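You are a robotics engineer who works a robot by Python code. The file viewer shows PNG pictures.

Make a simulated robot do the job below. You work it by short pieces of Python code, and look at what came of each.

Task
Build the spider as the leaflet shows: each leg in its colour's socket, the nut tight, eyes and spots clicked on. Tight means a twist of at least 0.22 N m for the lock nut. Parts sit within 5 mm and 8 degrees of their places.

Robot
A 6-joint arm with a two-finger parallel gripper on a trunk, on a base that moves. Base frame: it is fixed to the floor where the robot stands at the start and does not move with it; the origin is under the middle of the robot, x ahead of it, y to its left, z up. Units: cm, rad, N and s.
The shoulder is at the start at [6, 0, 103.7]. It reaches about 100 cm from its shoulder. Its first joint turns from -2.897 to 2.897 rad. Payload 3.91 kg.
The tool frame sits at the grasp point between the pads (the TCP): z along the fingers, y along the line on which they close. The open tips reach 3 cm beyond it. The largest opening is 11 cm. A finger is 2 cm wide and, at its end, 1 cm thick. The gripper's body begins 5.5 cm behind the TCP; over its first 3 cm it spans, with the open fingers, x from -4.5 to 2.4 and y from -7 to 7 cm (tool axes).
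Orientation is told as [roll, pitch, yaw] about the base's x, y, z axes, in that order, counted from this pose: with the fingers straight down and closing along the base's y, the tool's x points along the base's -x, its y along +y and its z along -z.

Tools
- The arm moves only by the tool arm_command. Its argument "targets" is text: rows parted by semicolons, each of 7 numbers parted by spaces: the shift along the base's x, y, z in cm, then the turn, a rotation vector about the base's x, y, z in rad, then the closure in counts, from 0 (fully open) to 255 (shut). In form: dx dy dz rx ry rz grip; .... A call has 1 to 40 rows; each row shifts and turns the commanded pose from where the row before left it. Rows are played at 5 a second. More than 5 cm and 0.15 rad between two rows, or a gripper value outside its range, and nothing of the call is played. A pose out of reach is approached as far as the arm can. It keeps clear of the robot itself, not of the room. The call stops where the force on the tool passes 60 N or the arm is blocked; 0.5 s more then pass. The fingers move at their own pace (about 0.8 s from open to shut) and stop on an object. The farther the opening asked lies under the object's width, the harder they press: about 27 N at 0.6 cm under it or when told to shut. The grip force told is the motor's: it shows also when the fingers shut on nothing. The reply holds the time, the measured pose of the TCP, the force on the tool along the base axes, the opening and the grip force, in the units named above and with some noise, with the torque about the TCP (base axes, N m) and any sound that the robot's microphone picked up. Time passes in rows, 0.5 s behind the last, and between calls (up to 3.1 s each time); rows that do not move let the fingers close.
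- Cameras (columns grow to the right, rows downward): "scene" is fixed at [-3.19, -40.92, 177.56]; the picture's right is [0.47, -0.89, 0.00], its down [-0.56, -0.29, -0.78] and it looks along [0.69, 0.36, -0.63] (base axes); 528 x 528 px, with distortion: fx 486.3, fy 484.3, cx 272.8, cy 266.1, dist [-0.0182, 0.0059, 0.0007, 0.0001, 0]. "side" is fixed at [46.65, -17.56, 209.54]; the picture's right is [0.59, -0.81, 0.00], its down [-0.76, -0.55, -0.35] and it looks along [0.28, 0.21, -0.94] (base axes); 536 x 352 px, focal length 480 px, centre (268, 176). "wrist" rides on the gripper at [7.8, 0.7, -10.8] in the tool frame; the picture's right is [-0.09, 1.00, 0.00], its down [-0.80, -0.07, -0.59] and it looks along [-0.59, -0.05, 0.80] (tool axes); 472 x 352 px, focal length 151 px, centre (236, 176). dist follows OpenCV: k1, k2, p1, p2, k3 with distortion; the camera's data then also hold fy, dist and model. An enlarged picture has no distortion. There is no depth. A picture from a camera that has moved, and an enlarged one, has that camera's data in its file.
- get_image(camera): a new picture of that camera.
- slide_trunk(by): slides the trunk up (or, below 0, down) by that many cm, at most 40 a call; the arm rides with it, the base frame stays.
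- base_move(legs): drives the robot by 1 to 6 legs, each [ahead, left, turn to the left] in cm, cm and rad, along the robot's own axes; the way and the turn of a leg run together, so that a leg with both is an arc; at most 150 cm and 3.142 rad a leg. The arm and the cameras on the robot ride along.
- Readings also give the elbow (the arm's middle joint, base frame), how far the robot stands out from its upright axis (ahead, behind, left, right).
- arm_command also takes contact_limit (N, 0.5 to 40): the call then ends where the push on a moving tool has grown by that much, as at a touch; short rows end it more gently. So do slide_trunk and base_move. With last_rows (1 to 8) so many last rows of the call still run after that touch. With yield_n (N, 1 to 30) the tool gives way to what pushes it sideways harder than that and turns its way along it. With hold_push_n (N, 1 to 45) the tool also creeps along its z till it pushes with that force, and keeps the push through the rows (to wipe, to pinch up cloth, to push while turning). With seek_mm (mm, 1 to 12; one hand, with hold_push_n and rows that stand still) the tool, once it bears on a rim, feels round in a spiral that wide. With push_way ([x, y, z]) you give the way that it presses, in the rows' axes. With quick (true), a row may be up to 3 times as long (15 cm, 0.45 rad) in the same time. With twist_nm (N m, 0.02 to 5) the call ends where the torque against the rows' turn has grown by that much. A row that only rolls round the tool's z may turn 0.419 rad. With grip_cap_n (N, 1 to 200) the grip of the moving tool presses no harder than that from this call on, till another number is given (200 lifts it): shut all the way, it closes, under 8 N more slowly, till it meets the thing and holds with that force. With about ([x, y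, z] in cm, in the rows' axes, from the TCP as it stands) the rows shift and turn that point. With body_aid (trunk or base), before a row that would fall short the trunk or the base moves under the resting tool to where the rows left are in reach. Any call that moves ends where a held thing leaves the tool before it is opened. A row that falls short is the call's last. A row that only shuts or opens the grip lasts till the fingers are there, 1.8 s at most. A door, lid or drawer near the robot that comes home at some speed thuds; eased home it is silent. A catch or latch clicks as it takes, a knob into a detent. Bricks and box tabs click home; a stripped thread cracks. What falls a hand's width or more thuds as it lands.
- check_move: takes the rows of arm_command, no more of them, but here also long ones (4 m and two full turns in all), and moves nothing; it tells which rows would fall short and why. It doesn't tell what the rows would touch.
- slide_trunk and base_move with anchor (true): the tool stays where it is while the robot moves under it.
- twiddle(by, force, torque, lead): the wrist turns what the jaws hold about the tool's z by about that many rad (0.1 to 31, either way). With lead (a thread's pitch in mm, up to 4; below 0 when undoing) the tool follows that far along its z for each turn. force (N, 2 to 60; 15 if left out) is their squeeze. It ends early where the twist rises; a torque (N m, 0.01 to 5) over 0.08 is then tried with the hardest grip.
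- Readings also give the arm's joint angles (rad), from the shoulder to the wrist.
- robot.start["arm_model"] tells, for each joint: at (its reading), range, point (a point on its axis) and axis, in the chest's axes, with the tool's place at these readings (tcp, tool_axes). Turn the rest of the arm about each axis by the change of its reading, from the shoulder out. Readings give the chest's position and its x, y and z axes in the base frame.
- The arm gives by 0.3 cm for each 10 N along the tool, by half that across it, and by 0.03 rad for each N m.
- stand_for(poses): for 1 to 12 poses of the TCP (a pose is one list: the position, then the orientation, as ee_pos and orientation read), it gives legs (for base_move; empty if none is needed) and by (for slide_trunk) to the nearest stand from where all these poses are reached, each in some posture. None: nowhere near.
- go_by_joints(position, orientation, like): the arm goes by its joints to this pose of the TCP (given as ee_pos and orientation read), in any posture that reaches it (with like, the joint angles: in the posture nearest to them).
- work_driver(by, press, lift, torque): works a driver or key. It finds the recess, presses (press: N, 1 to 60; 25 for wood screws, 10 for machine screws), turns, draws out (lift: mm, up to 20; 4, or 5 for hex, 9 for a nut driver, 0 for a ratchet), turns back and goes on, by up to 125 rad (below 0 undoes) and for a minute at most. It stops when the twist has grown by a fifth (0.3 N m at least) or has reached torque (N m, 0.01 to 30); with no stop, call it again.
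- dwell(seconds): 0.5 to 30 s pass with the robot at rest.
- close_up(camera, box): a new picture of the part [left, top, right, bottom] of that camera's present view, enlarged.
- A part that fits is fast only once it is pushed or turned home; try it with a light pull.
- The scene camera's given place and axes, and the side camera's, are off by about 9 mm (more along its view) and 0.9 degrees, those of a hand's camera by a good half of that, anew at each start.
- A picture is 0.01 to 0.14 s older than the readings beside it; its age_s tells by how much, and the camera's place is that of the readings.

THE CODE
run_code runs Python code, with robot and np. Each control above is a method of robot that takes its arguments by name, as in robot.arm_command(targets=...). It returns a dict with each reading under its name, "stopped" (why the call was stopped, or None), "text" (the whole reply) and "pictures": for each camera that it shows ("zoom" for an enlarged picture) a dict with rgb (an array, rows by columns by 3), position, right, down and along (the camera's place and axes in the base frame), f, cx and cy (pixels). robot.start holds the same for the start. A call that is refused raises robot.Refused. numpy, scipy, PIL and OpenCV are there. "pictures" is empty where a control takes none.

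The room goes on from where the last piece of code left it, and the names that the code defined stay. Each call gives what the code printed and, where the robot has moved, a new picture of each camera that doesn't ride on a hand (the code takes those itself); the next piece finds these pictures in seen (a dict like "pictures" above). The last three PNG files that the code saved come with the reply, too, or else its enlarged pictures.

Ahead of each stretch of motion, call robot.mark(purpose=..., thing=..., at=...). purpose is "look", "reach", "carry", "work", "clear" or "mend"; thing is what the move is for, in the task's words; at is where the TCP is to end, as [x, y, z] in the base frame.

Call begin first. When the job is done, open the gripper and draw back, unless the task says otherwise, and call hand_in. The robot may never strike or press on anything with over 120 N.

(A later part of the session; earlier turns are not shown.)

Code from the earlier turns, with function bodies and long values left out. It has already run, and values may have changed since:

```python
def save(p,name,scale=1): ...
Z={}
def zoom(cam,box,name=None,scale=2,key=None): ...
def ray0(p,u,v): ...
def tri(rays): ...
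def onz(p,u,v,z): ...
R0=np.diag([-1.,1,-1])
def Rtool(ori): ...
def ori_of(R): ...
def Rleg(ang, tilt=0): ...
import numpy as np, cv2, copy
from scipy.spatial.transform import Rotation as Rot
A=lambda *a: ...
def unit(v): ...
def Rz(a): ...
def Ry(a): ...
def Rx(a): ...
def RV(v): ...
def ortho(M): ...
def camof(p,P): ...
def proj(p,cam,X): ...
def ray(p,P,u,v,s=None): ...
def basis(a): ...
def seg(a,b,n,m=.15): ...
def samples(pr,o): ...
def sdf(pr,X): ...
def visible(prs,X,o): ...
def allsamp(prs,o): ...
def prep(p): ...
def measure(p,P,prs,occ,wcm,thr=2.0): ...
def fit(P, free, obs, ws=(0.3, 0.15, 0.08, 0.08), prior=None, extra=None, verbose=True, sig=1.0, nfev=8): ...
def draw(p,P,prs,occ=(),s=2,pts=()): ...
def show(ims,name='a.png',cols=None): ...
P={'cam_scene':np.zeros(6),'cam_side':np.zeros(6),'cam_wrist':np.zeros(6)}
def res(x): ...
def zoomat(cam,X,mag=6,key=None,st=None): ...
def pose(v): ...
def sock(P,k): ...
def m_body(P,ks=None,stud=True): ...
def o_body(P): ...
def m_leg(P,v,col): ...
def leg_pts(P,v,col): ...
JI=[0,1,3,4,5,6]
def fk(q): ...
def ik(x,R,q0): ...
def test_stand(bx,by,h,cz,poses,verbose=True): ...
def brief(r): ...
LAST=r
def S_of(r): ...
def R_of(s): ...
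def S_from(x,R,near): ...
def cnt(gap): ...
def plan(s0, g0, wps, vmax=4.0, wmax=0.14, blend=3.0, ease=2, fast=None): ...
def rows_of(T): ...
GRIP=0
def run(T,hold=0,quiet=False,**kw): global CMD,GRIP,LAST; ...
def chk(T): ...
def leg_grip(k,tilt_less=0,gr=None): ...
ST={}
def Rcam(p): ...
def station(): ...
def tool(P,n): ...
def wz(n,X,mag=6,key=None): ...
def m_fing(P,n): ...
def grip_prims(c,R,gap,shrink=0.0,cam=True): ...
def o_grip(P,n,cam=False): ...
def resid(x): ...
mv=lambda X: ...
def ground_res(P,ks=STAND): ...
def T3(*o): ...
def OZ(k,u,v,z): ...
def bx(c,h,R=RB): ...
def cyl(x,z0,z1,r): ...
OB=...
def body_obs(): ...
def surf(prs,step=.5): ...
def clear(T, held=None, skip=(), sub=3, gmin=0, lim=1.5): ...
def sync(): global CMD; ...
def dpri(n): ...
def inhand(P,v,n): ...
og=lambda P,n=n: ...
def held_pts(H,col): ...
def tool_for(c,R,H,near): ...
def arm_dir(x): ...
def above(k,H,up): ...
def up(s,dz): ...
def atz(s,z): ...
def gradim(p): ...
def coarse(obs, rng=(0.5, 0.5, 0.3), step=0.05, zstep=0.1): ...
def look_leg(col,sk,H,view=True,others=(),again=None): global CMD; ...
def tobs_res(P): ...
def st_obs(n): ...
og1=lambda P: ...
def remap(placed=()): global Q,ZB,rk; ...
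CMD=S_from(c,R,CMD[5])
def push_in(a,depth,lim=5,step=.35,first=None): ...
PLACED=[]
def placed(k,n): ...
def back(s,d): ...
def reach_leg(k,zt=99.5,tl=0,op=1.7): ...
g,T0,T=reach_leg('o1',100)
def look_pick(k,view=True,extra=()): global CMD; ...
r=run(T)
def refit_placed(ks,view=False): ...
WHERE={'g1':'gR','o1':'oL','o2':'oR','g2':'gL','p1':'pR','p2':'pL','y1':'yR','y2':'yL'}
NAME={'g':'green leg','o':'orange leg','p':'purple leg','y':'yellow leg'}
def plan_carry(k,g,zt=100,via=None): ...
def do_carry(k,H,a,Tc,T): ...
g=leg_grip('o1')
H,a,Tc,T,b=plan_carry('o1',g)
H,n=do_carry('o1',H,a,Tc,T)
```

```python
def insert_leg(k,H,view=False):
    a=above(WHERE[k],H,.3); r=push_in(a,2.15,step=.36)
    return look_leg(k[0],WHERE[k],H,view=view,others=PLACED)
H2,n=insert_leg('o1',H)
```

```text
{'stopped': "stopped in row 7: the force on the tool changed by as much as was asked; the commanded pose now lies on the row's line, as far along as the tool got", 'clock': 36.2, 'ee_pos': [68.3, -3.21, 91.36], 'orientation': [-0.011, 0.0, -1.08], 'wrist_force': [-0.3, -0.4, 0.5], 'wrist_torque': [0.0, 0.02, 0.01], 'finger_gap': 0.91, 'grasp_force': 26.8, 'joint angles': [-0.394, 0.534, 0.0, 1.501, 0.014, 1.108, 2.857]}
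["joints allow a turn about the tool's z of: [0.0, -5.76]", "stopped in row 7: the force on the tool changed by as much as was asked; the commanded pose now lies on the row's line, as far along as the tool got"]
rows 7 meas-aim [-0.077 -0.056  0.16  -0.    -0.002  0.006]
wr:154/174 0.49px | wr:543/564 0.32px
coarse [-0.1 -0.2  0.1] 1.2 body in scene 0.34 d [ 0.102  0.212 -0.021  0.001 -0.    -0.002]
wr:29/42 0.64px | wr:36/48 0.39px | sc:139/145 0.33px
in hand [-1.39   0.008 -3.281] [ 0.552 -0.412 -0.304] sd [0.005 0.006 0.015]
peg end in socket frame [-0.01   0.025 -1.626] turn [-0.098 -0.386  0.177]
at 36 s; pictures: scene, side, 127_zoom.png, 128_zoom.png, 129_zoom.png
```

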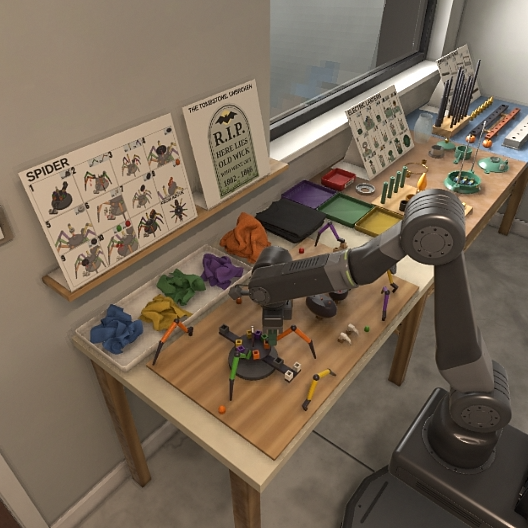

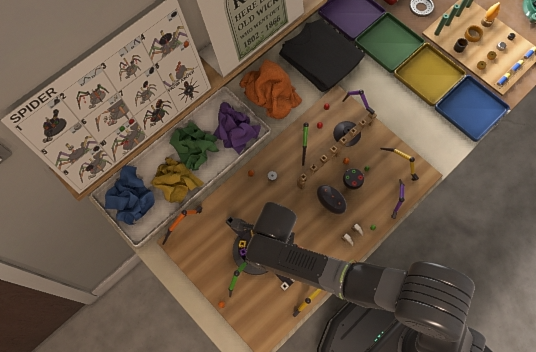

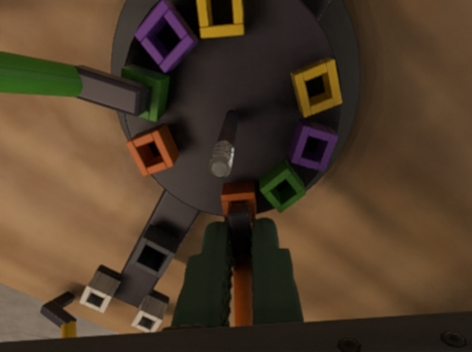

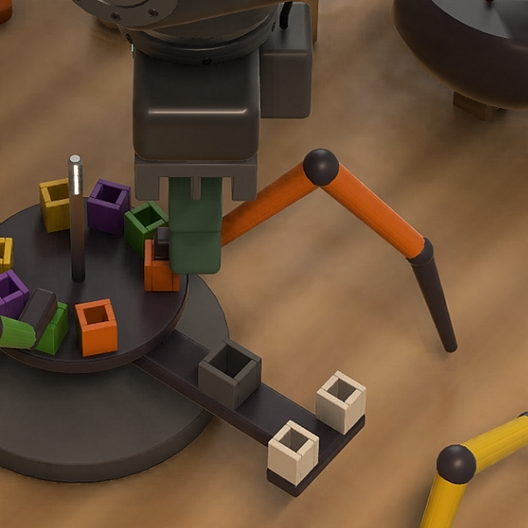

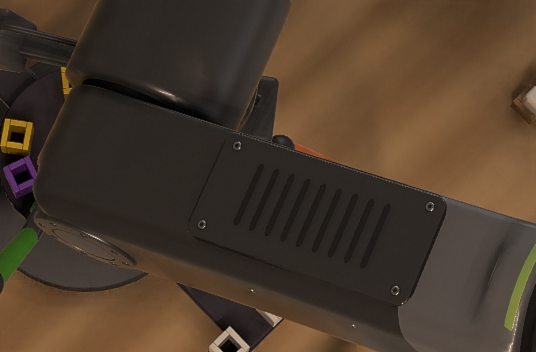

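```python
placed('o1',n)
o1_,d1_=ray(Z['sd_o2'],P,20,590); _,d2_=ray(Z['sd_o2'],P,690,10); nn_=unit(np.cross(d1_,d2_))
for u,v in[(20,800),(1030,15)]:
    o,d=ray(Z['sc_o2'],P,u,v); print('rim',o+d*((o1_-o)@nn_)/(d@nn_))
g,T0,T=reach_leg('o2',100); b=clear(T); print(g)
rows=rows_of(T); print(robot.check_move(targets='; '.join(rows))['text'])
```

```text
rim [51.499 26.976 81.652]
rim [82.299 21.154 81.908]
rows 36 near: {('hand', 'body'): (0.73, np.float64(0.3)), ('hand', 'o1'): (0.38, np.float64(0.7)), ('hand', 'o2'): (0.83, np.float64(36.0))}
[66.157 20.462 86.142 -0.002 -0.353  2.965]
every row is in reach
at 36 s; pictures: scene, side
```

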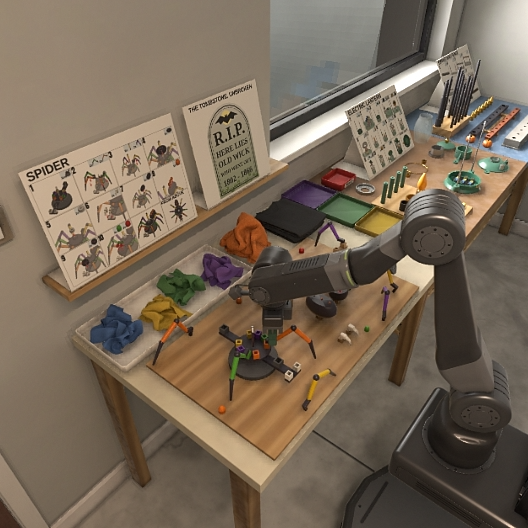

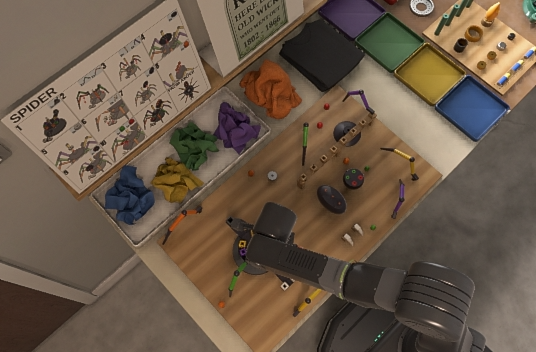

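```python
def do_reach(prev,k,g,T0,T,view=True):
    robot.mark(purpose='clear',thing=NAME[prev[0]],at=list(atz(CMD,100)[:3]))
    r=run(T0,quiet=True); print('open',r['finger_gap']); assert r['finger_gap']>1.4
    robot.mark(purpose='reach',thing=NAME[k[0]],at=list(g[:3]))
    r=run(T); assert not r['stopped']
    n=look_pick(k,view); refit_placed([prev]); return n
n=do_reach('o1','o2',g,T0,T)
g=leg_grip('o2'); H,a,Tc,T,b=plan_carry('o2',g); chk(T)
```

```text
open 1.72
{'stopped': None, 'clock': 45.0, 'ee_pos': [65.98, 20.53, 86.19], 'orientation': [0.0, -0.352, 2.966], 'wrist_force': [-0.3, 0.6, -0.3], 'wrist_torque': [0.0, -0.01, -0.02], 'finger_gap': 2.62, 'grasp_force': 0.2, 'joint angles': [-0.258, 1.068, 0.0, 0.656, 0.351, 1.339, -1.388]}
["joints allow a turn about the tool's z of: [4.363, -1.571]"]
rows 36 meas-aim [-0.177  0.068  0.048  0.002  0.001  0.001]
leg in scene: off (np.float64(0.27), 139)
wr:68/78 0.38px
d [ 0.243  0.065 -0.179  0.001 -0.002  0.002] off aim [-0.018  0.079 -0.021  0.001  0.002  0.   ]
leg in hand [-1.366  0.071 -3.121] [-0.071 -0.102 -0.025]
sc:158/168 0.43px | si:65/170 0.64px
o1 hip in socket frame [-0.019  0.02   0.105] [ 0.051  0.722 -0.337]
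rows 13 near: {('held', 'board'): (0.31, np.float64(0.3)), ('held', 'g1'): (1.07, np.float64(13.0)), ('held', 'body'): (0.5, np.float64(13.0)), ('hand', 'g1'): (1.4, np.float64(13.0))}
13 every row is in reach
at 45 s; pictures: scene, side, a.png
```

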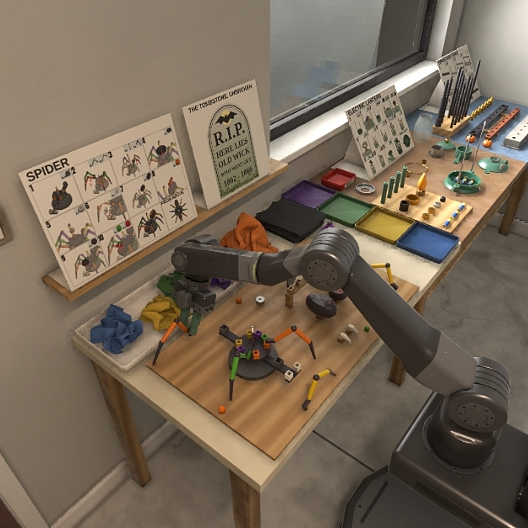

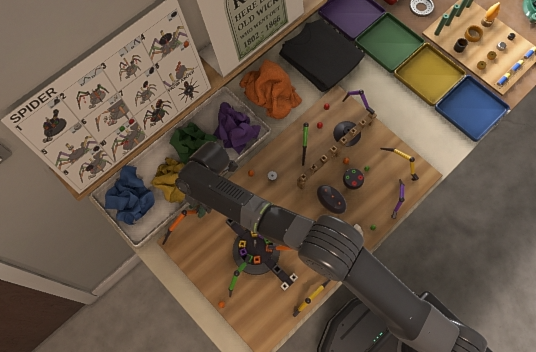

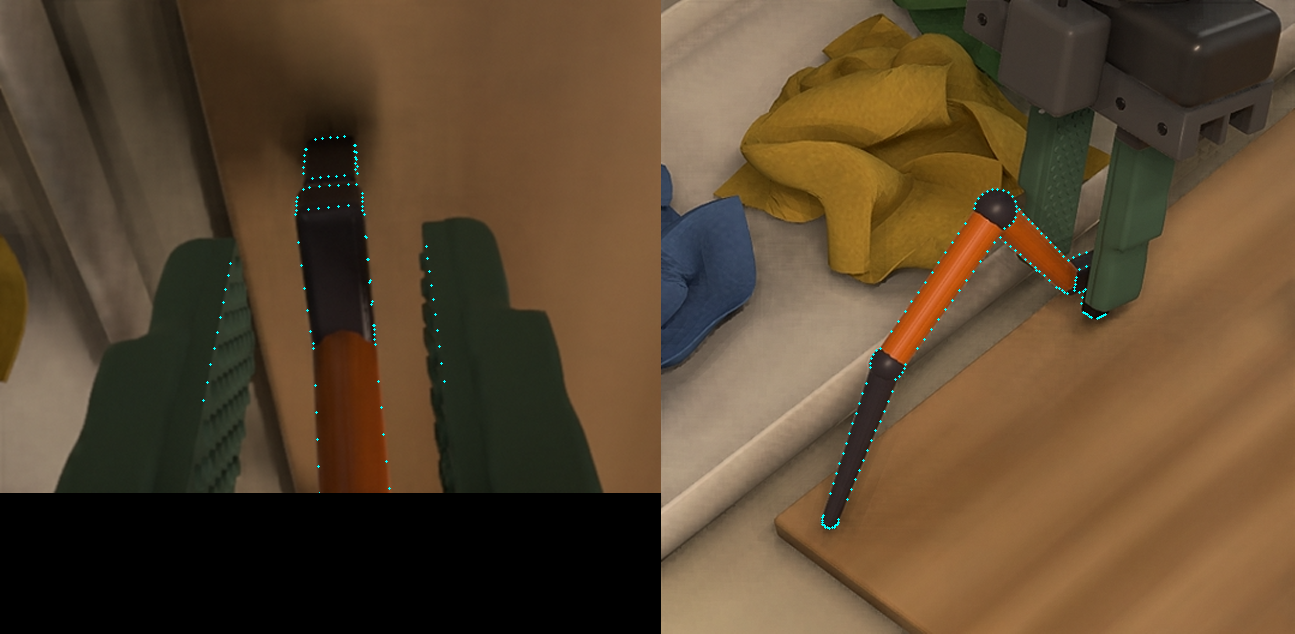

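```python
def smooth(T):
    U=np.r_[T,T[-1:],T[-1:]]; V=U.copy()
    for i in range(1,len(U)): V[i]=V[i-1]*.35+U[i]*.65
    return V
H,a,Tc,T,b=plan_carry('o2',g,zt=102); b=clear(smooth(T)[2:-5],held_pts(H,'o'),gmin=.92,lim=3)
assert all(v[0]>1.2 for v in b.values())
H,n=do_carry('o2',H,a,Tc,T)
```

```text
rows 14 near: {('held', 'board'): (0.31, np.float64(0.3)), ('held', 'g1'): (1.07, np.float64(14.0)), ('held', 'body'): (0.5, np.float64(14.0)), ('hand', 'g1'): (1.4, np.float64(14.0))}
rows 9 near: {('held', 'g1'): (2.66, np.float64(8.0))}
gap 0.95 26.8 [0.1, 0.3, 0.2] None
{'stopped': None, 'clock': 49.2, 'ee_pos': [62.43, -2.22, 93.46], 'orientation': [0.002, -0.005, -2.418], 'wrist_force': [0.3, -0.4, 0.9], 'wrist_torque': [0.0, -0.01, -0.01], 'finger_gap': 0.95, 'grasp_force': 26.9, 'joint angles': [-0.51, 0.546, 0.0, 1.419, 0.005, 1.178, -1.969]}
["joints allow a turn about the tool's z of: [4.887, -1.047]"]
rows 14 meas-aim [-0.029 -0.178 -0.04   0.002 -0.005  0.   ]
wr:140/152 0.45px | wr:535/558 0.37px
coarse [-0.05 -0.05 -0.1 ] 1.13 body in scene 0.27 d [ 0.054  0.042  0.051 -0.     0.001  0.   ]
wr:58/65 0.59px | wr:67/71 0.26px | sc:106/109 0.38px
in hand [-1.345 -0.018 -3.309] [-0.932  0.681 -0.219] sd [0.006 0.005 0.017]
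peg end in socket frame [-0.028 -0.051  0.36 ] turn [-0.897  0.518 -0.384]
off aim [ 0.012  0.028  0.023  0.001 -0.003 -0.003]
at 49 s; pictures: scene, side, a.png
```

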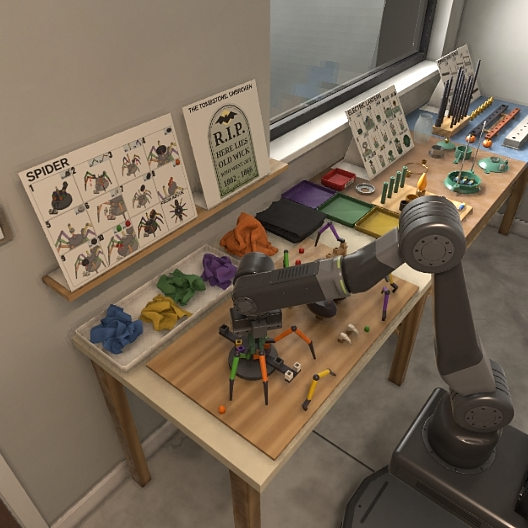

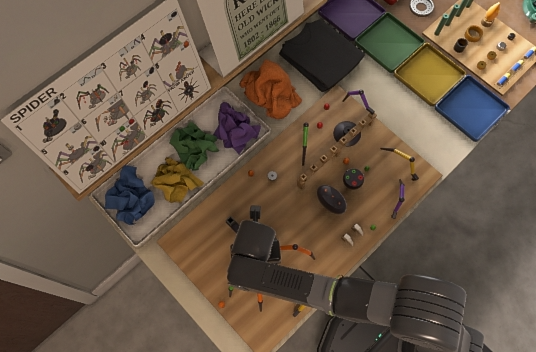

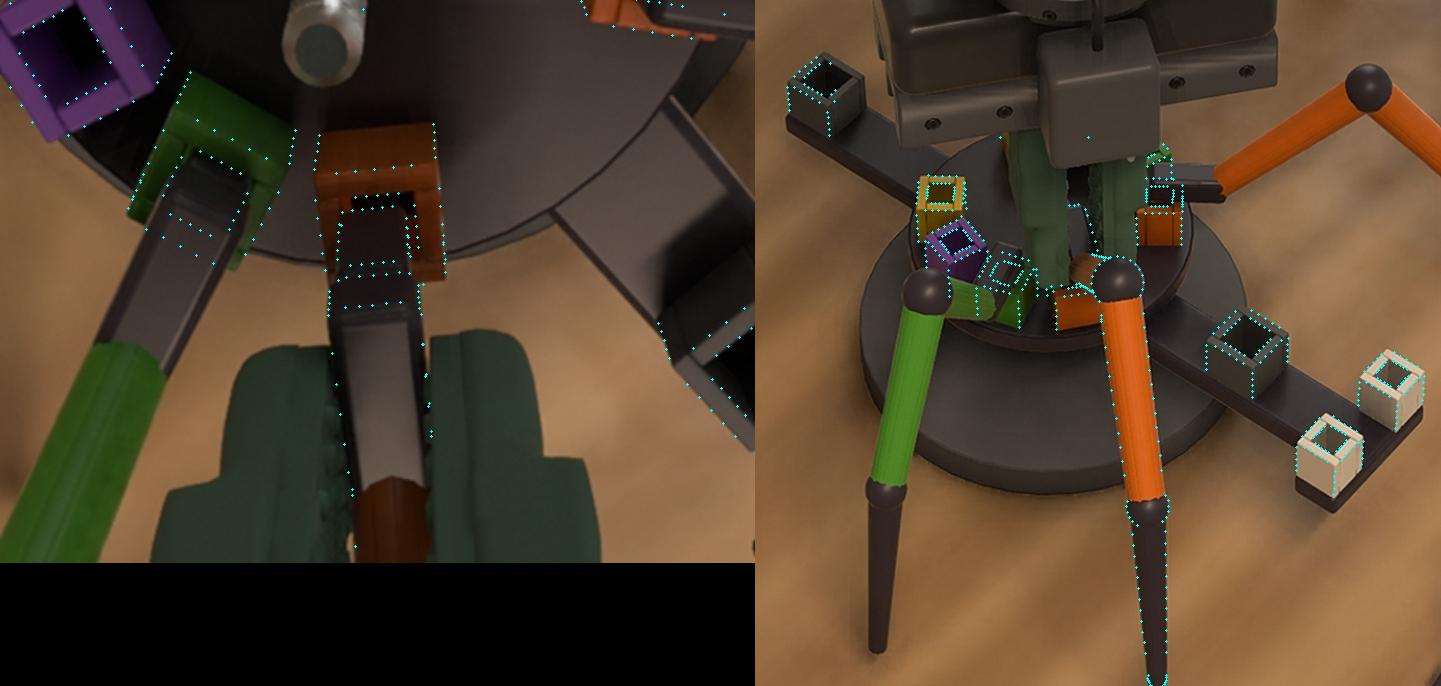

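```python
def tiny(n):
    show([cv2.resize(ST[n]['w1']['rgb'],None,fx=.8,fy=.8),cv2.resize(ST[n]['s1']['rgb'],None,fx=.6,fy=.6)],'a.png')
H2,n=insert_leg('o2',H); tiny(n)
placed('o2',n)
for tl in(0,.12,.2):
    g,T0,T=reach_leg('g2',100,tl,1.6); b=clear(T); print(g); chk(T)
```

```text
{'stopped': "stopped in row 4: the force on the tool changed by as much as was asked; the commanded pose now lies on the row's line, as far along as the tool got", 'clock': 50.5, 'ee_pos': [62.25, -2.23, 93.1], 'orientation': [0.014, -0.011, -2.414], 'wrist_force': [0.8, 1.2, -0.4], 'wrist_torque': [0.03, -0.06, 0.0], 'finger_gap': 0.95, 'grasp_force': 26.5, 'joint angles': [-0.511, 0.557, 0.0, 1.414, 0.005, 1.187, -1.972]}
["joints allow a turn about the tool's z of: [4.887, -1.047]", "stopped in row 4: the force on the tool changed by as much as was asked; the commanded pose now lies on the row's line, as far along as the tool got"]
rows 7 meas-aim [-0.222 -0.242  1.775 -0.002  0.001  0.001]
wr:126/144 0.50px | wr:523/555 0.37px
coarse [-0.1  -0.15 -0.1 ] 1.14 body in scene 0.26 d [ 0.081  0.14   0.021 -0.001 -0.001 -0.002]
wr:57/66 0.67px | wr:64/72 0.35px | sc:115/116 0.44px
in hand [-1.342 -0.01  -3.327] [-0.756  0.673 -0.374] sd [0.006 0.005 0.016]
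peg end in socket frame [ 0.055 -0.046 -0.048] turn [ 0.077  0.177 -0.219]
rows 18 near: {('hand', 'g1'): (1.34, np.float64(0.3)), ('hand', 'o2'): (0.32, np.float64(0.3)), ('hand', 'g2'): (0.82, np.float64(18.0))}
[104.251  11.348  86.121  -0.001  -0.415   3.701]
18 would fall short: row 13, 14 (row 13: joint 5 at its end (1 is at the shoulder); short by 4.1 cm and 0.035 rad; another posture of the arm reaches the last pose; with body_aid the robot looks for a place from which the rows are in reach)
rows 18 near: {('hand', 'g1'): (1.33, np.float64(0.3)), ('hand', 'o2'): (0.32, np.float64(0.3)), ('hand', 'g2'): (0.81, np.float64(18.0))}
[103.965  11.169  86.246  -0.     -0.295   3.701]
18 would fall short: row 14 (row 14: joint 5 at its end (1 is at the shoulder); short by 2.6 cm and 0.017 rad; another posture of the arm reaches the last pose; with body_aid the robot looks for a place from which the rows are in reach)
rows 18 near: {('hand', 'g1'): (1.33, np.float64(0.3)), ('hand', 'o2'): (0.32, np.float64(0.3)), ('hand', 'g2'): (0.81, np.float64(18.0))}
[103.769  11.045  86.306  -0.     -0.215   3.701]
18 every row is in reach
at 51 s; pictures: scene, side, a.png
```

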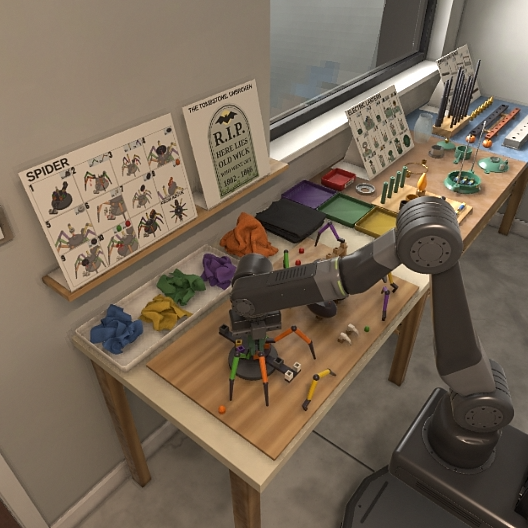

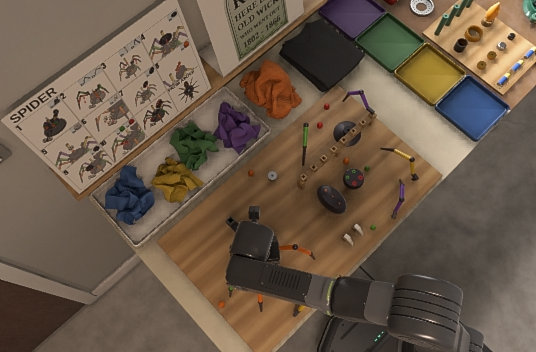

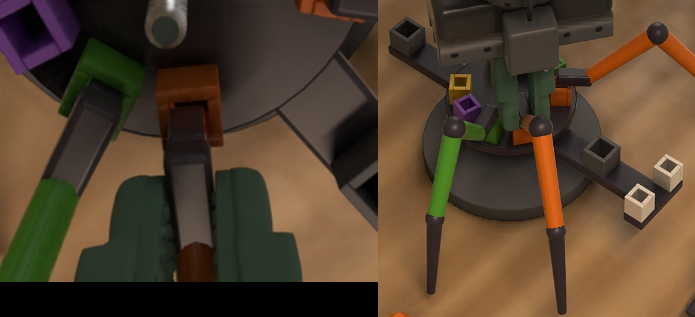

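```python
PLACED.remove('o2'); P['o2']=P['o2_old'].copy(); del OB['o2']
def retry(k,H,gain=1.2,lift=.12):
    c,R=sock(P,WHERE[k]); Rl=R_of(CMD)@R0; peg=CMD[:3]+Rl@(H[0]+H[1]@A(0,0,-P['lg'][1])); d=(c-peg)*gain; print('shift',d[:2])
    a=CMD+A(d[0],d[1],lift,0,0,0); r=push_in(a,2.0,step=.34)
    return look_leg(k[0],WHERE[k],H,view=False,others=PLACED)
H3,n=retry('o2',H2); tiny(n)
```

```text
shift [0.086 0.002]
{'stopped': "stopped in row 7: the force on the tool changed by as much as was asked; the commanded pose now lies on the row's line, as far along as the tool got", 'clock': 52.6, 'ee_pos': [62.49, -2.15, 91.52], 'orientation': [0.014, -0.014, -2.415], 'wrist_force': [-0.3, -0.1, 0.3], 'wrist_torque': [0.01, 0.01, -0.01], 'finger_gap': 0.95, 'grasp_force': 26.7, 'joint angles': [-0.508, 0.574, 0.0, 1.433, 0.007, 1.152, -1.977]}
["joints allow a turn about the tool's z of: [4.887, -1.047]", "stopped in row 7: the force on the tool changed by as much as was asked; the commanded pose now lies on the row's line, as far along as the tool got"]
rows 7 meas-aim [ 0.018 -0.158  0.26  -0.    -0.005  0.001]
wr:120/145 0.61px | wr:519/549 0.37px
coarse [-0.1 -0.2 -0.1] 1.18 body in scene 0.26 d [ 0.107  0.18   0.072  0.001  0.001 -0.   ]
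wr:32/46 0.81px | wr:46/52 0.57px | sc:117/120 0.37px
in hand [-1.333 -0.004 -3.353] [-0.742  0.536 -0.415] sd [0.008 0.007 0.016]
peg end in socket frame [-0.009  0.05  -1.55 ] turn [ 0.048 -0.154 -0.269]
at 53 s; pictures: scene, side, a.png
```

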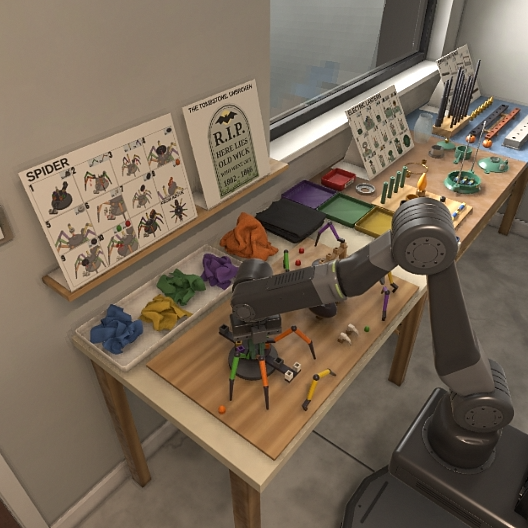

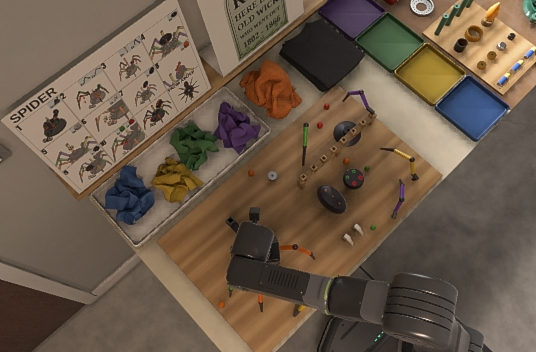

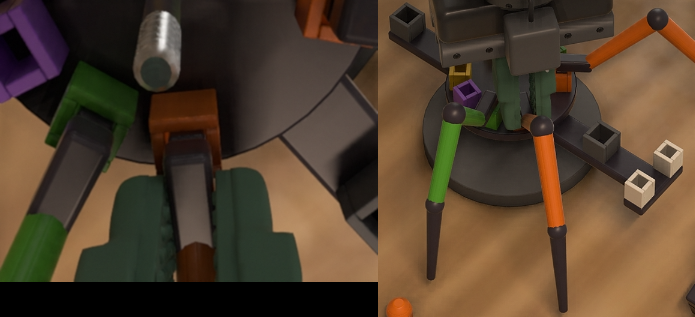

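```python
placed('o2',n)
def reach_leg(k,zt=99.5,tl=0,op=1.6,ft=.5):
    g=leg_grip(k,tl); T0=np.array([np.r_[CMD,GRIP],np.r_[CMD,cnt(op)]]); p=back(g,3.5); p[4]=g[4]*(.5+ft/2); h=atz(p,max(zt-3,p[2]+1)); h[4]=g[4]*ft
    T=plan(CMD,cnt(op),[(atz(CMD,zt),cnt(op+.2),4),(h,cnt(3),4),(p,cnt(3),3),(g,cnt(2.6))],wmax=.147)
    return g,T0,T
for tl in(0,.08):
    g,T0,T=reach_leg('g2',101,tl,1.6,.35); b=clear(T); b=clear(smooth(T)[3:-4],lim=2.5); chk(T)
    cp=A(*LAST['chest position']); print(test_stand(cp[0],cp[1],LAST['robot x, y, heading'][2],cp[2],[('g',g[:3],R_of(g))]) and '')
```

```text
rows 18 near: {('hand', 'body'): (0.89, np.float64(0.3)), ('hand', 'g1'): (0.32, np.float64(0.3)), ('hand', 'o2'): (0.32, np.float64(0.3)), ('hand', 'g2'): (0.82, np.float64(18.0))}
rows 13 near: {('hand', 'body'): (2.4, np.float64(0.3)), ('hand', 'g2'): (1.73, np.float64(13.0))}
18 every row is in reach
g [ 0.27  1.34  0.14  0.24  2.01 -2.52] 0.0 -0.0

rows 18 near: {('hand', 'body'): (0.88, np.float64(0.3)), ('hand', 'g1'): (0.32, np.float64(0.3)), ('hand', 'o2'): (0.32, np.float64(0.3)), ('hand', 'g2'): (0.81, np.float64(18.0))}
rows 13 near: {('hand', 'body'): (2.45, np.float64(0.3)), ('hand', 'g2'): (1.47, np.float64(13.0))}
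18 every row is in reach
g [ 0.25  1.26  0.29  0.19  1.87 -2.54] 0.0 0.14
at 53 s; pictures: scene, side
```

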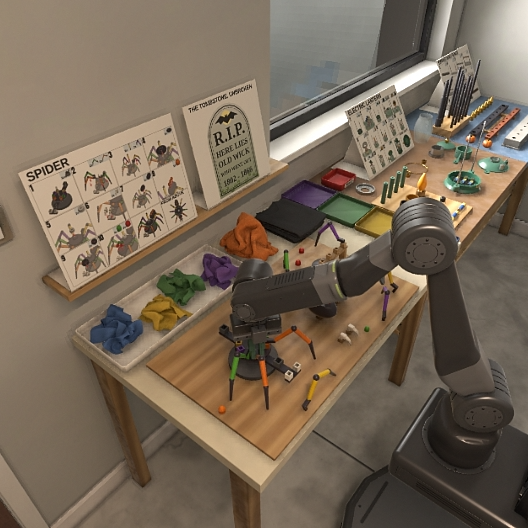

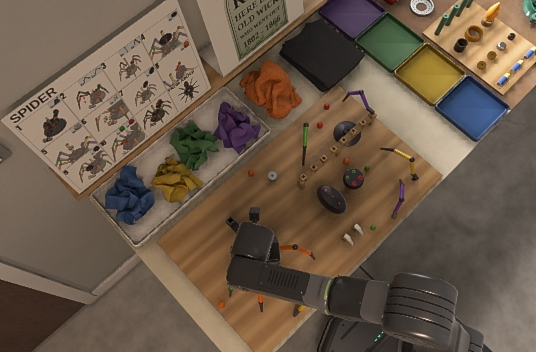

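```python
TL=.16
g,T0,T=reach_leg('g2',101,TL,1.6,.5); b=clear(smooth(T)[3:-4],lim=2.5); chk(T)
n=do_reach('o2','g2',g,T0,T)
g=leg_grip('g2',TL); H,a,Tc,T,b=plan_carry('g2',g,zt=102); b=clear(smooth(T)[3:-5],held_pts(H,'g'),gmin=.92,lim=3); chk(T); print(a)
```

```text
rows 13 near: {('hand', 'body'): (2.49, np.float64(0.3)), ('hand', 'g2'): (1.14, np.float64(13.0))}
18 every row is in reach
open 1.62
{'stopped': None, 'clock': 57.5, 'ee_pos': [103.8, 10.78, 86.35], 'orientation': [0.0, -0.255, -2.58], 'wrist_force': [0.4, -0.2, 0.5], 'wrist_torque': [0.0, -0.03, 0.0], 'finger_gap': 2.63, 'grasp_force': 0.0, 'joint angles': [0.237, 1.178, 0.0, 0.45, 0.14, 1.724, -2.548]}
["joints allow a turn about the tool's z of: [5.411, -0.349]"]
rows 18 meas-aim [-0.068 -0.327  0.072  0.    -0.     0.002]
leg in scene: off (np.float64(0.35), 146)
wr:69/80 0.60px
d [-0.04  -0.074  0.044  0.003  0.002  0.004] off aim [ 0.002 -0.564  0.008  0.001  0.001  0.005]
leg in hand [-1.598 -0.479 -3.297] [-0.121 -9.225 -0.246]
sc:139/145 0.45px | si:168/168 0.23px
o2 hip in socket frame [0.001 0.015 0.11 ] [0.122 1.278 0.008]
rows 37 near: {('held', 'board'): (0.31, np.float64(0.3)), ('held', 'o1'): (1.09, np.float64(37.0)), ('held', 'body'): (0.5, np.float64(37.0))}
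rows 31 near: {}
37 every row is in reach
[70.801 -1.296 93.462  0.     0.16  -0.48 ]
at 58 s; pictures: scene, side, a.png
```

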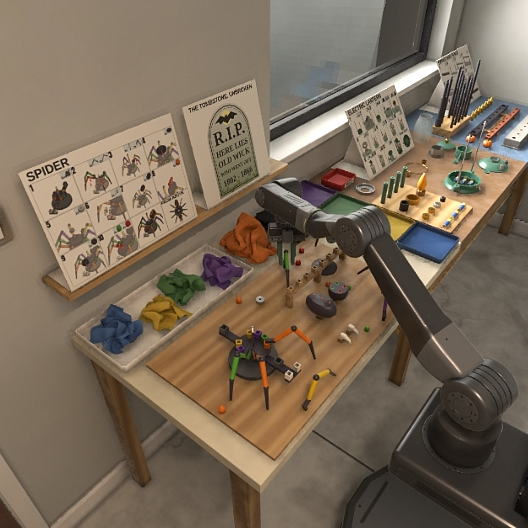

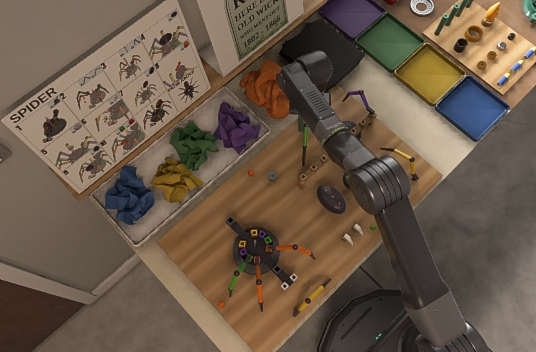

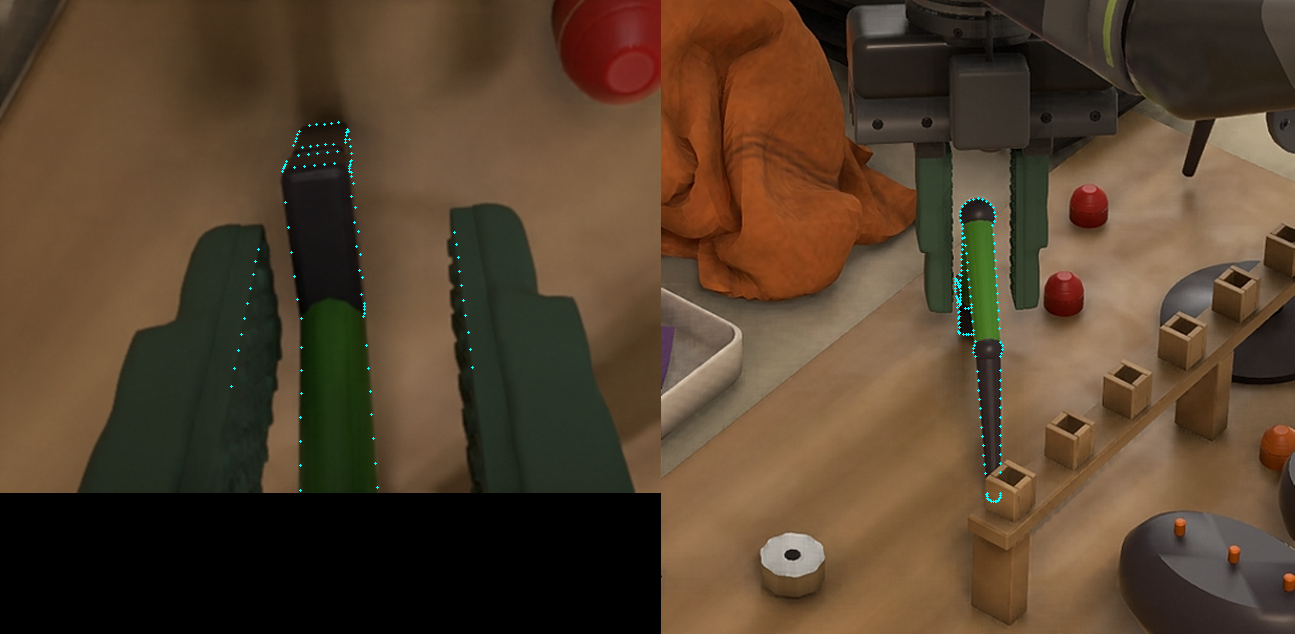

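```python
def centre(k,g):
    r=run(np.array([np.r_[CMD,GRIP],np.r_[g,GRIP]]),quiet=True); return look_pick(k,False)
n=centre('g2',g)
if np.abs(CMD[:3]-g[:3]).max()<.2:
    H,a,Tc,T,b=plan_carry('g2',g,zt=102)
    H,n=do_carry('g2',H,a,Tc,T)
```

```text
leg in scene: off (np.float64(0.39), 146)
wr:70/78 0.43px
d [ 0.049 -0.226 -0.058 -0.     0.     0.003] off aim [-0.001  0.076  0.027  0.003  0.001  0.005]
leg in hand [-1.274  0.058 -3.4  ] [-0.223 -9.214 -0.229]
rows 37 near: {('held', 'board'): (0.31, np.float64(0.3)), ('held', 'o1'): (1.09, np.float64(37.0)), ('held', 'body'): (0.5, np.float64(37.0))}
gap 0.93 26.9 [0.0, 0.5, 0.3] None
{'stopped': None, 'clock': 67.3, 'ee_pos': [70.66, -0.93, 93.28], 'orientation': [-0.006, 0.159, -0.485], 'wrist_force': [0.1, 0.3, -0.1], 'wrist_torque': [0.0, 0.05, 0.01], 'finger_gap': 0.93, 'grasp_force': 27.1, 'joint angles': [-0.283, 0.522, 0.0, 1.442, 0.154, 1.098, 2.091]}
["joints allow a turn about the tool's z of: [0.873, -5.061]"]
rows 37 meas-aim [-0.141  0.366 -0.182 -0.006 -0.001 -0.005]
wr:146/156 0.41px | wr:547/586 0.40px
coarse [-0.1 -0.1  0. ] 1.28 body in scene 0.37 d [ 0.097  0.043  0.028  0.003 -0.002 -0.002]
wr:28/60 1.76px | wr:54/67 0.67px | sc:89/96 0.53px
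in hand [-1.294 -0.012 -3.339] [-0.417 -8.429 -0.309] sd [0.006 0.005 0.018]
peg end in socket frame [-0.113  0.397  0.45 ] turn [-0.572  0.804 -0.659]
off aim [ 0.102  0.42  -0.074 -0.002  0.001 -0.006]
at 67 s; pictures: scene, side, a.png
```

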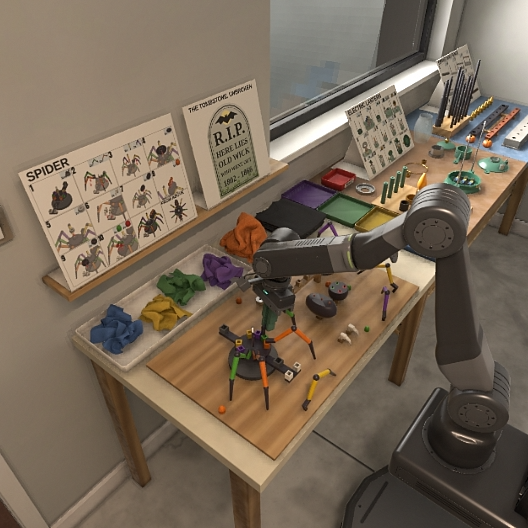

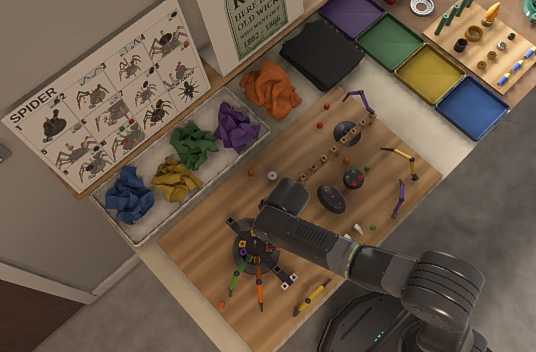

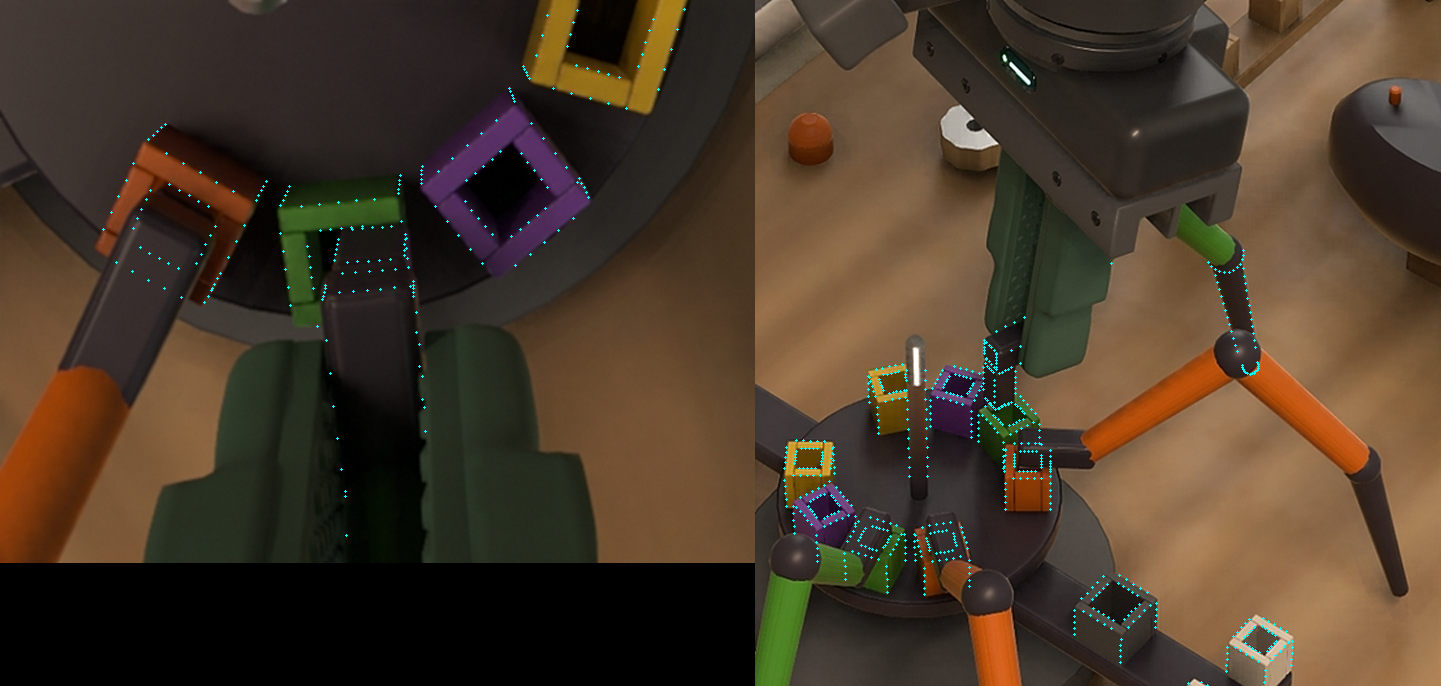

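```python
def bright(p,g=.55):
    q=dict(p); q['rgb']=(255*(p['rgb']/255.)**g).astype(np.uint8); return q
def crop(p,prs,occ,X,half=70,s=5,g=.55):
    u,v=proj(p,camof(p,P),X); im=draw(bright(p,g),P,prs,occ,s); im0=cv2.resize(bright(p,g)['rgb'],None,fx=s,fy=s,interpolation=cv2.INTER_CUBIC)
    sl=(slice(max(0,int((v-half)*s)),int((v+half)*s)),slice(max(0,int((u-half)*s)),int((u+half)*s))); return im[sl]
s=ST[n]; ml=m_leg(P,P['held'],'g'); X=P['held'][:3]+A(0,0,-.6)
show([crop(s['w1'],ml+m_body(P),o_grip(P,n),X,70,5),crop(s['s1'],ml+m_body(P),o_grip(P,n),X,45,8)],'a.png')
```

```text
at 67 s; pictures: a.png
```

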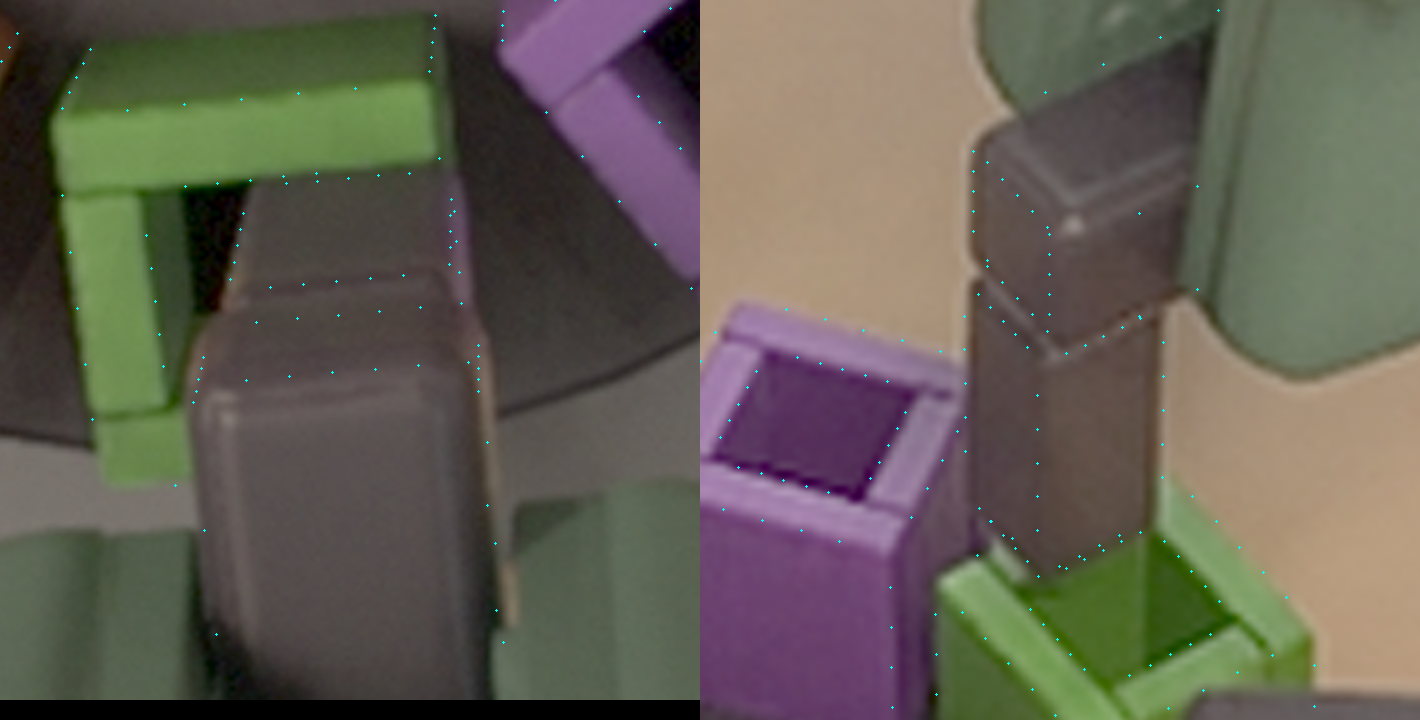

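```python
def depth_of(k,n): c,R=sock(P,WHERE[k]); return (leg_pts(P,ST[n]['held'],k)['peg']-c)[2]
def insert_leg(k,H):
    a=above(WHERE[k],H,.32); S=[CMD.copy(),up(a,.08),a]+[up(a,-2.15*i/6) for i in range(1,7)]
    r=run(np.array([np.r_[s,GRIP] for s in S]),contact_limit=5,quiet=True); print(r['stopped'] and r['stopped'][:18],r['wrist_force'],r['ee_pos'],r['finger_gap'])
    H2,n=look_leg(k[0],WHERE[k],H,view=False,others=PLACED); tiny(n); return H2,n
H2,n=insert_leg('g2',H)
```

```text
stopped in row 6:  [3.3, -1.7, -1.2] [70.62, -1.38, 92.63] 0.93
wr:145/158 0.47px | wr:533/553 0.36px
coarse [-0.25 -0.2  -0.1 ] 1.3 body in scene 0.36 d [ 0.269  0.125  0.064  0.004 -0.    -0.003]
wr:37/59 1.04px | wr:52/66 0.37px | sc:73/88 0.44px
in hand [-1.317  0.014 -3.265] [ 0.22  -8.646 -0.388] sd [0.006 0.005 0.018]
peg end in socket frame [-0.019 -0.008 -0.128] turn [ 0.519 -0.685 -0.298]
at 69 s; pictures: scene, side, a.png
```

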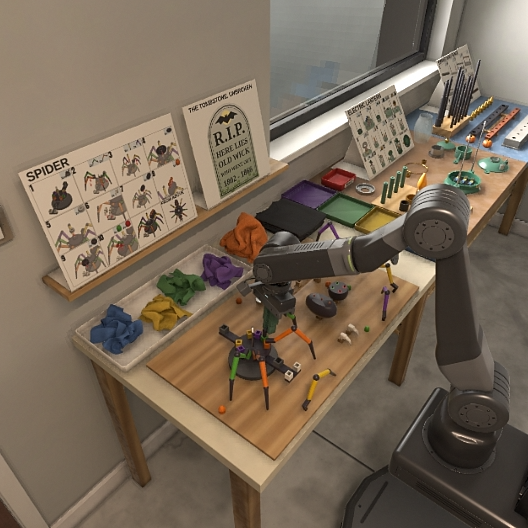

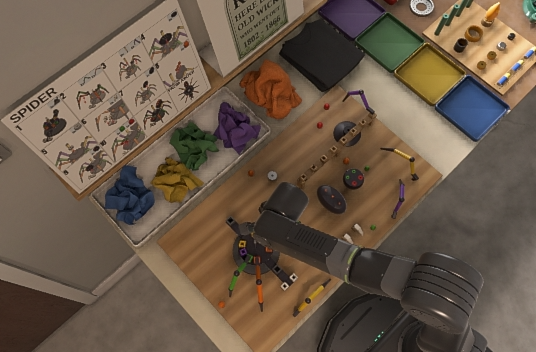

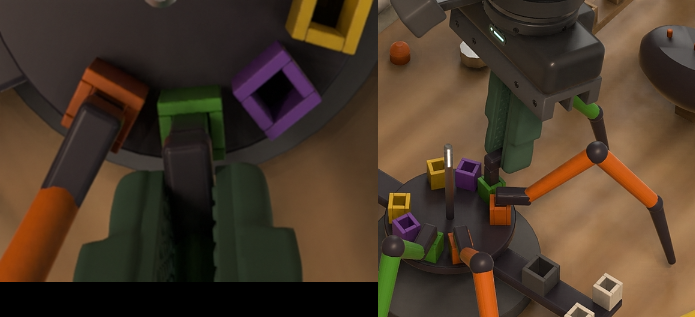

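```python
def go_on(k,H,depth,lim=5):
    F=A(*LAST['wrist_force']); f=np.linalg.norm(F[:2]); d=F[:2]/f*(f*.015+.025) if f>1.2 else np.zeros(2)
    a=CMD+A(d[0],d[1],-.1,0,0,0); n_=int(np.ceil(depth/.35)); S=[CMD.copy(),a]+[up(a,-depth*i/n_) for i in range(1,n_+1)]
    r=run(np.array([np.r_[s,GRIP] for s in S]),contact_limit=lim,quiet=True); print(r['stopped'] and r['stopped'][:18],r['wrist_force'],r['ee_pos'],r['finger_gap'])
    H2,n=look_leg(k[0],WHERE[k],H,view=False,others=PLACED); tiny(n); return H2,n
H3,n=go_on('g2',H2,1.65)
```

```text
stopped in row 6:  [2.0, 1.0, 0.1] [70.62, -1.41, 91.78] 0.93
wr:148/160 0.53px | wr:497/516 0.38px
coarse [-0.   -0.25 -0.2 ] 1.27 body in scene 0.27 d [ 0.044  0.186  0.127  0.003  0.    -0.003]
wr:28/45 1.33px | wr:40/52 0.65px | sc:57/68 0.41px
in hand [-1.329  0.035 -3.319] [ 0.551 -9.163 -0.53 ] sd [0.008 0.006 0.021]
peg end in socket frame [-0.024  0.028 -1.181] turn [ 0.912 -0.871 -0.444]
at 71 s; pictures: scene, side, a.png
```

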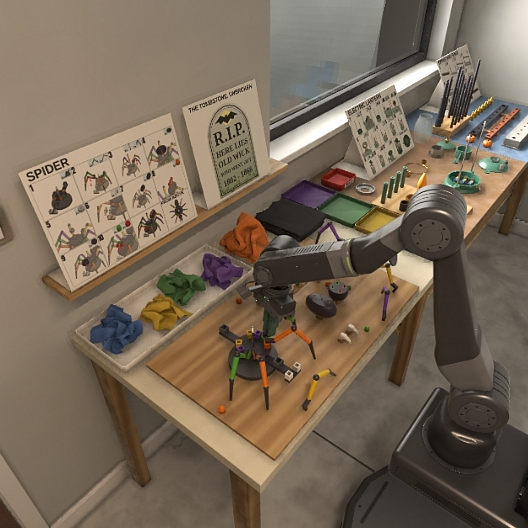

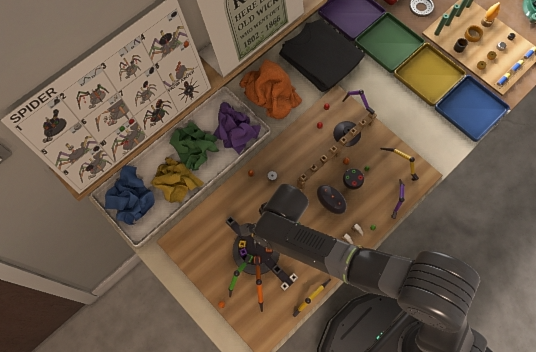

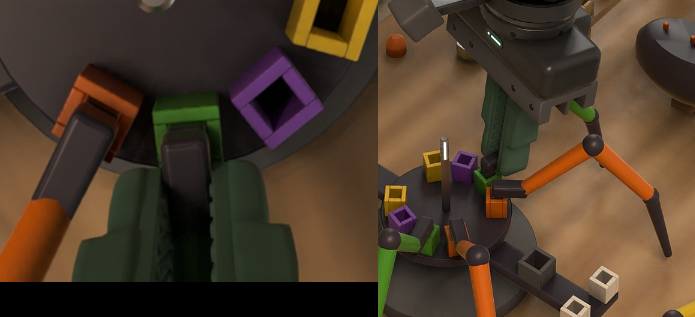

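```python
def finish(k,H,n,to=-1.66):
    F=A(*LAST['wrist_force']); f=np.linalg.norm(F[:2]); d=F[:2]/f*(f*.015+.01) if f>1.2 else np.zeros(2); dz=to-depth_of(k,n)
    a=CMD+A(d[0],d[1],dz/2,0,0,0); S=[CMD.copy(),a,up(a,dz/2)]
    r=run(np.array([np.r_[s,GRIP] for s in S]),contact_limit=12,quiet=True); print(r['stopped'] and r['stopped'][:18],r['wrist_force'],r['ee_pos'],r['finger_gap'])
    H2,n=look_leg(k[0],WHERE[k],H,view=False,others=PLACED); tiny(n); return H2,n
H4,n=finish('g2',H3,n)
```

```text
None [5.2, 1.1, 4.8] [70.53, -1.37, 91.32] 0.93
wr:144/153 0.48px | wr:484/507 0.38px
coarse [-0.05 -0.15 -0.1 ] 1.35 body in scene 0.4 d [ 0.089  0.132  0.082  0.002  0.001 -0.002]
wr:32/43 0.52px | wr:39/50 0.67px | sc:57/65 0.46px
in hand [-1.307  0.022 -3.481] [ 0.741 -9.665 -0.557] sd [0.007 0.006 0.021]
peg end in socket frame [-0.013  0.028 -1.654] turn [ 1.151 -1.329 -0.465]
at 71 s; pictures: scene, side, a.png
```

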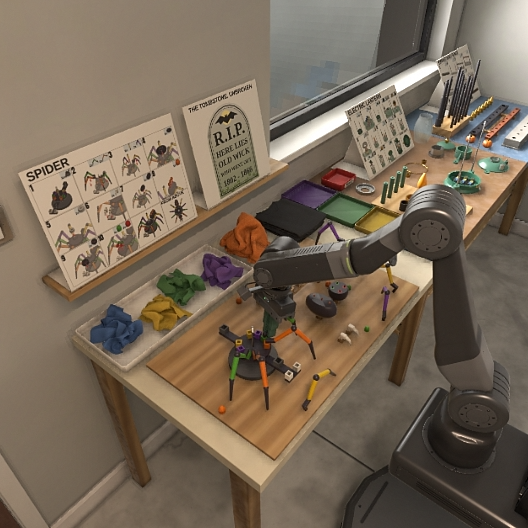

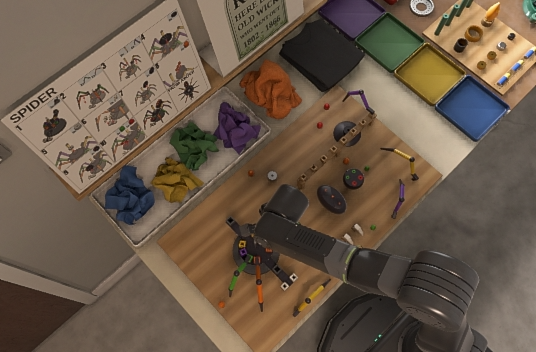

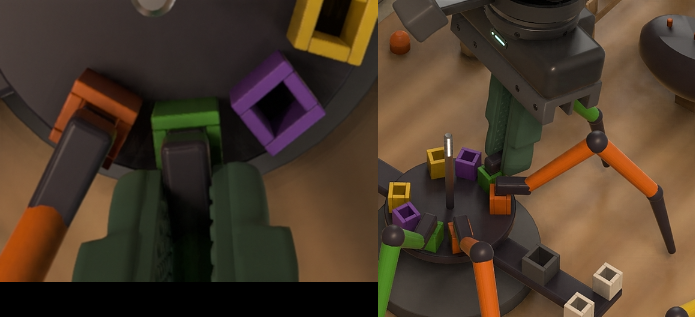

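```python
placed('g2',n)
g,T0,T=reach_leg('p2',101,0,1.5,.6); b=clear(T); b=clear(smooth(T)[3:-4],lim=2.5); chk(T)
def jtraj(T):
    cp=A(*LAST['chest position']); B=Rz(LAST['robot x, y, heading'][2]); q=A(*LAST['joint angles']); Qs=[]
    for s in T: q,e=ik(B.T@(s[:3]-cp),B.T@R_of(s),q); Qs.append(q[JI])
    Qs=np.array(Qs); print('end q',Qs[-1].round(2),'max step',np.abs(np.diff(Qs,axis=0)).max(0).round(2),'min q6',Qs[:,4].min().round(2))
jtraj(T)
```

```text
rows 15 near: {('hand', 'body'): (0.77, np.float64(0.3)), ('hand', 'o1'): (0.32, np.float64(0.3)), ('hand', 'g2'): (0.25, np.float64(0.3)), ('hand', 'p2'): (0.82, np.float64(15.0))}
rows 10 near: {('hand', 'g2'): (1.92, np.float64(0.7)), ('hand', 'p2'): (2.16, np.float64(10.0))}
15 every row is in reach
end q [ 0.25  0.34  2.26 -0.9   0.38  1.61] max step [0.09 0.08 0.11 0.23 0.19 0.22] min q6 0.38
at 71 s; pictures: scene, side
```

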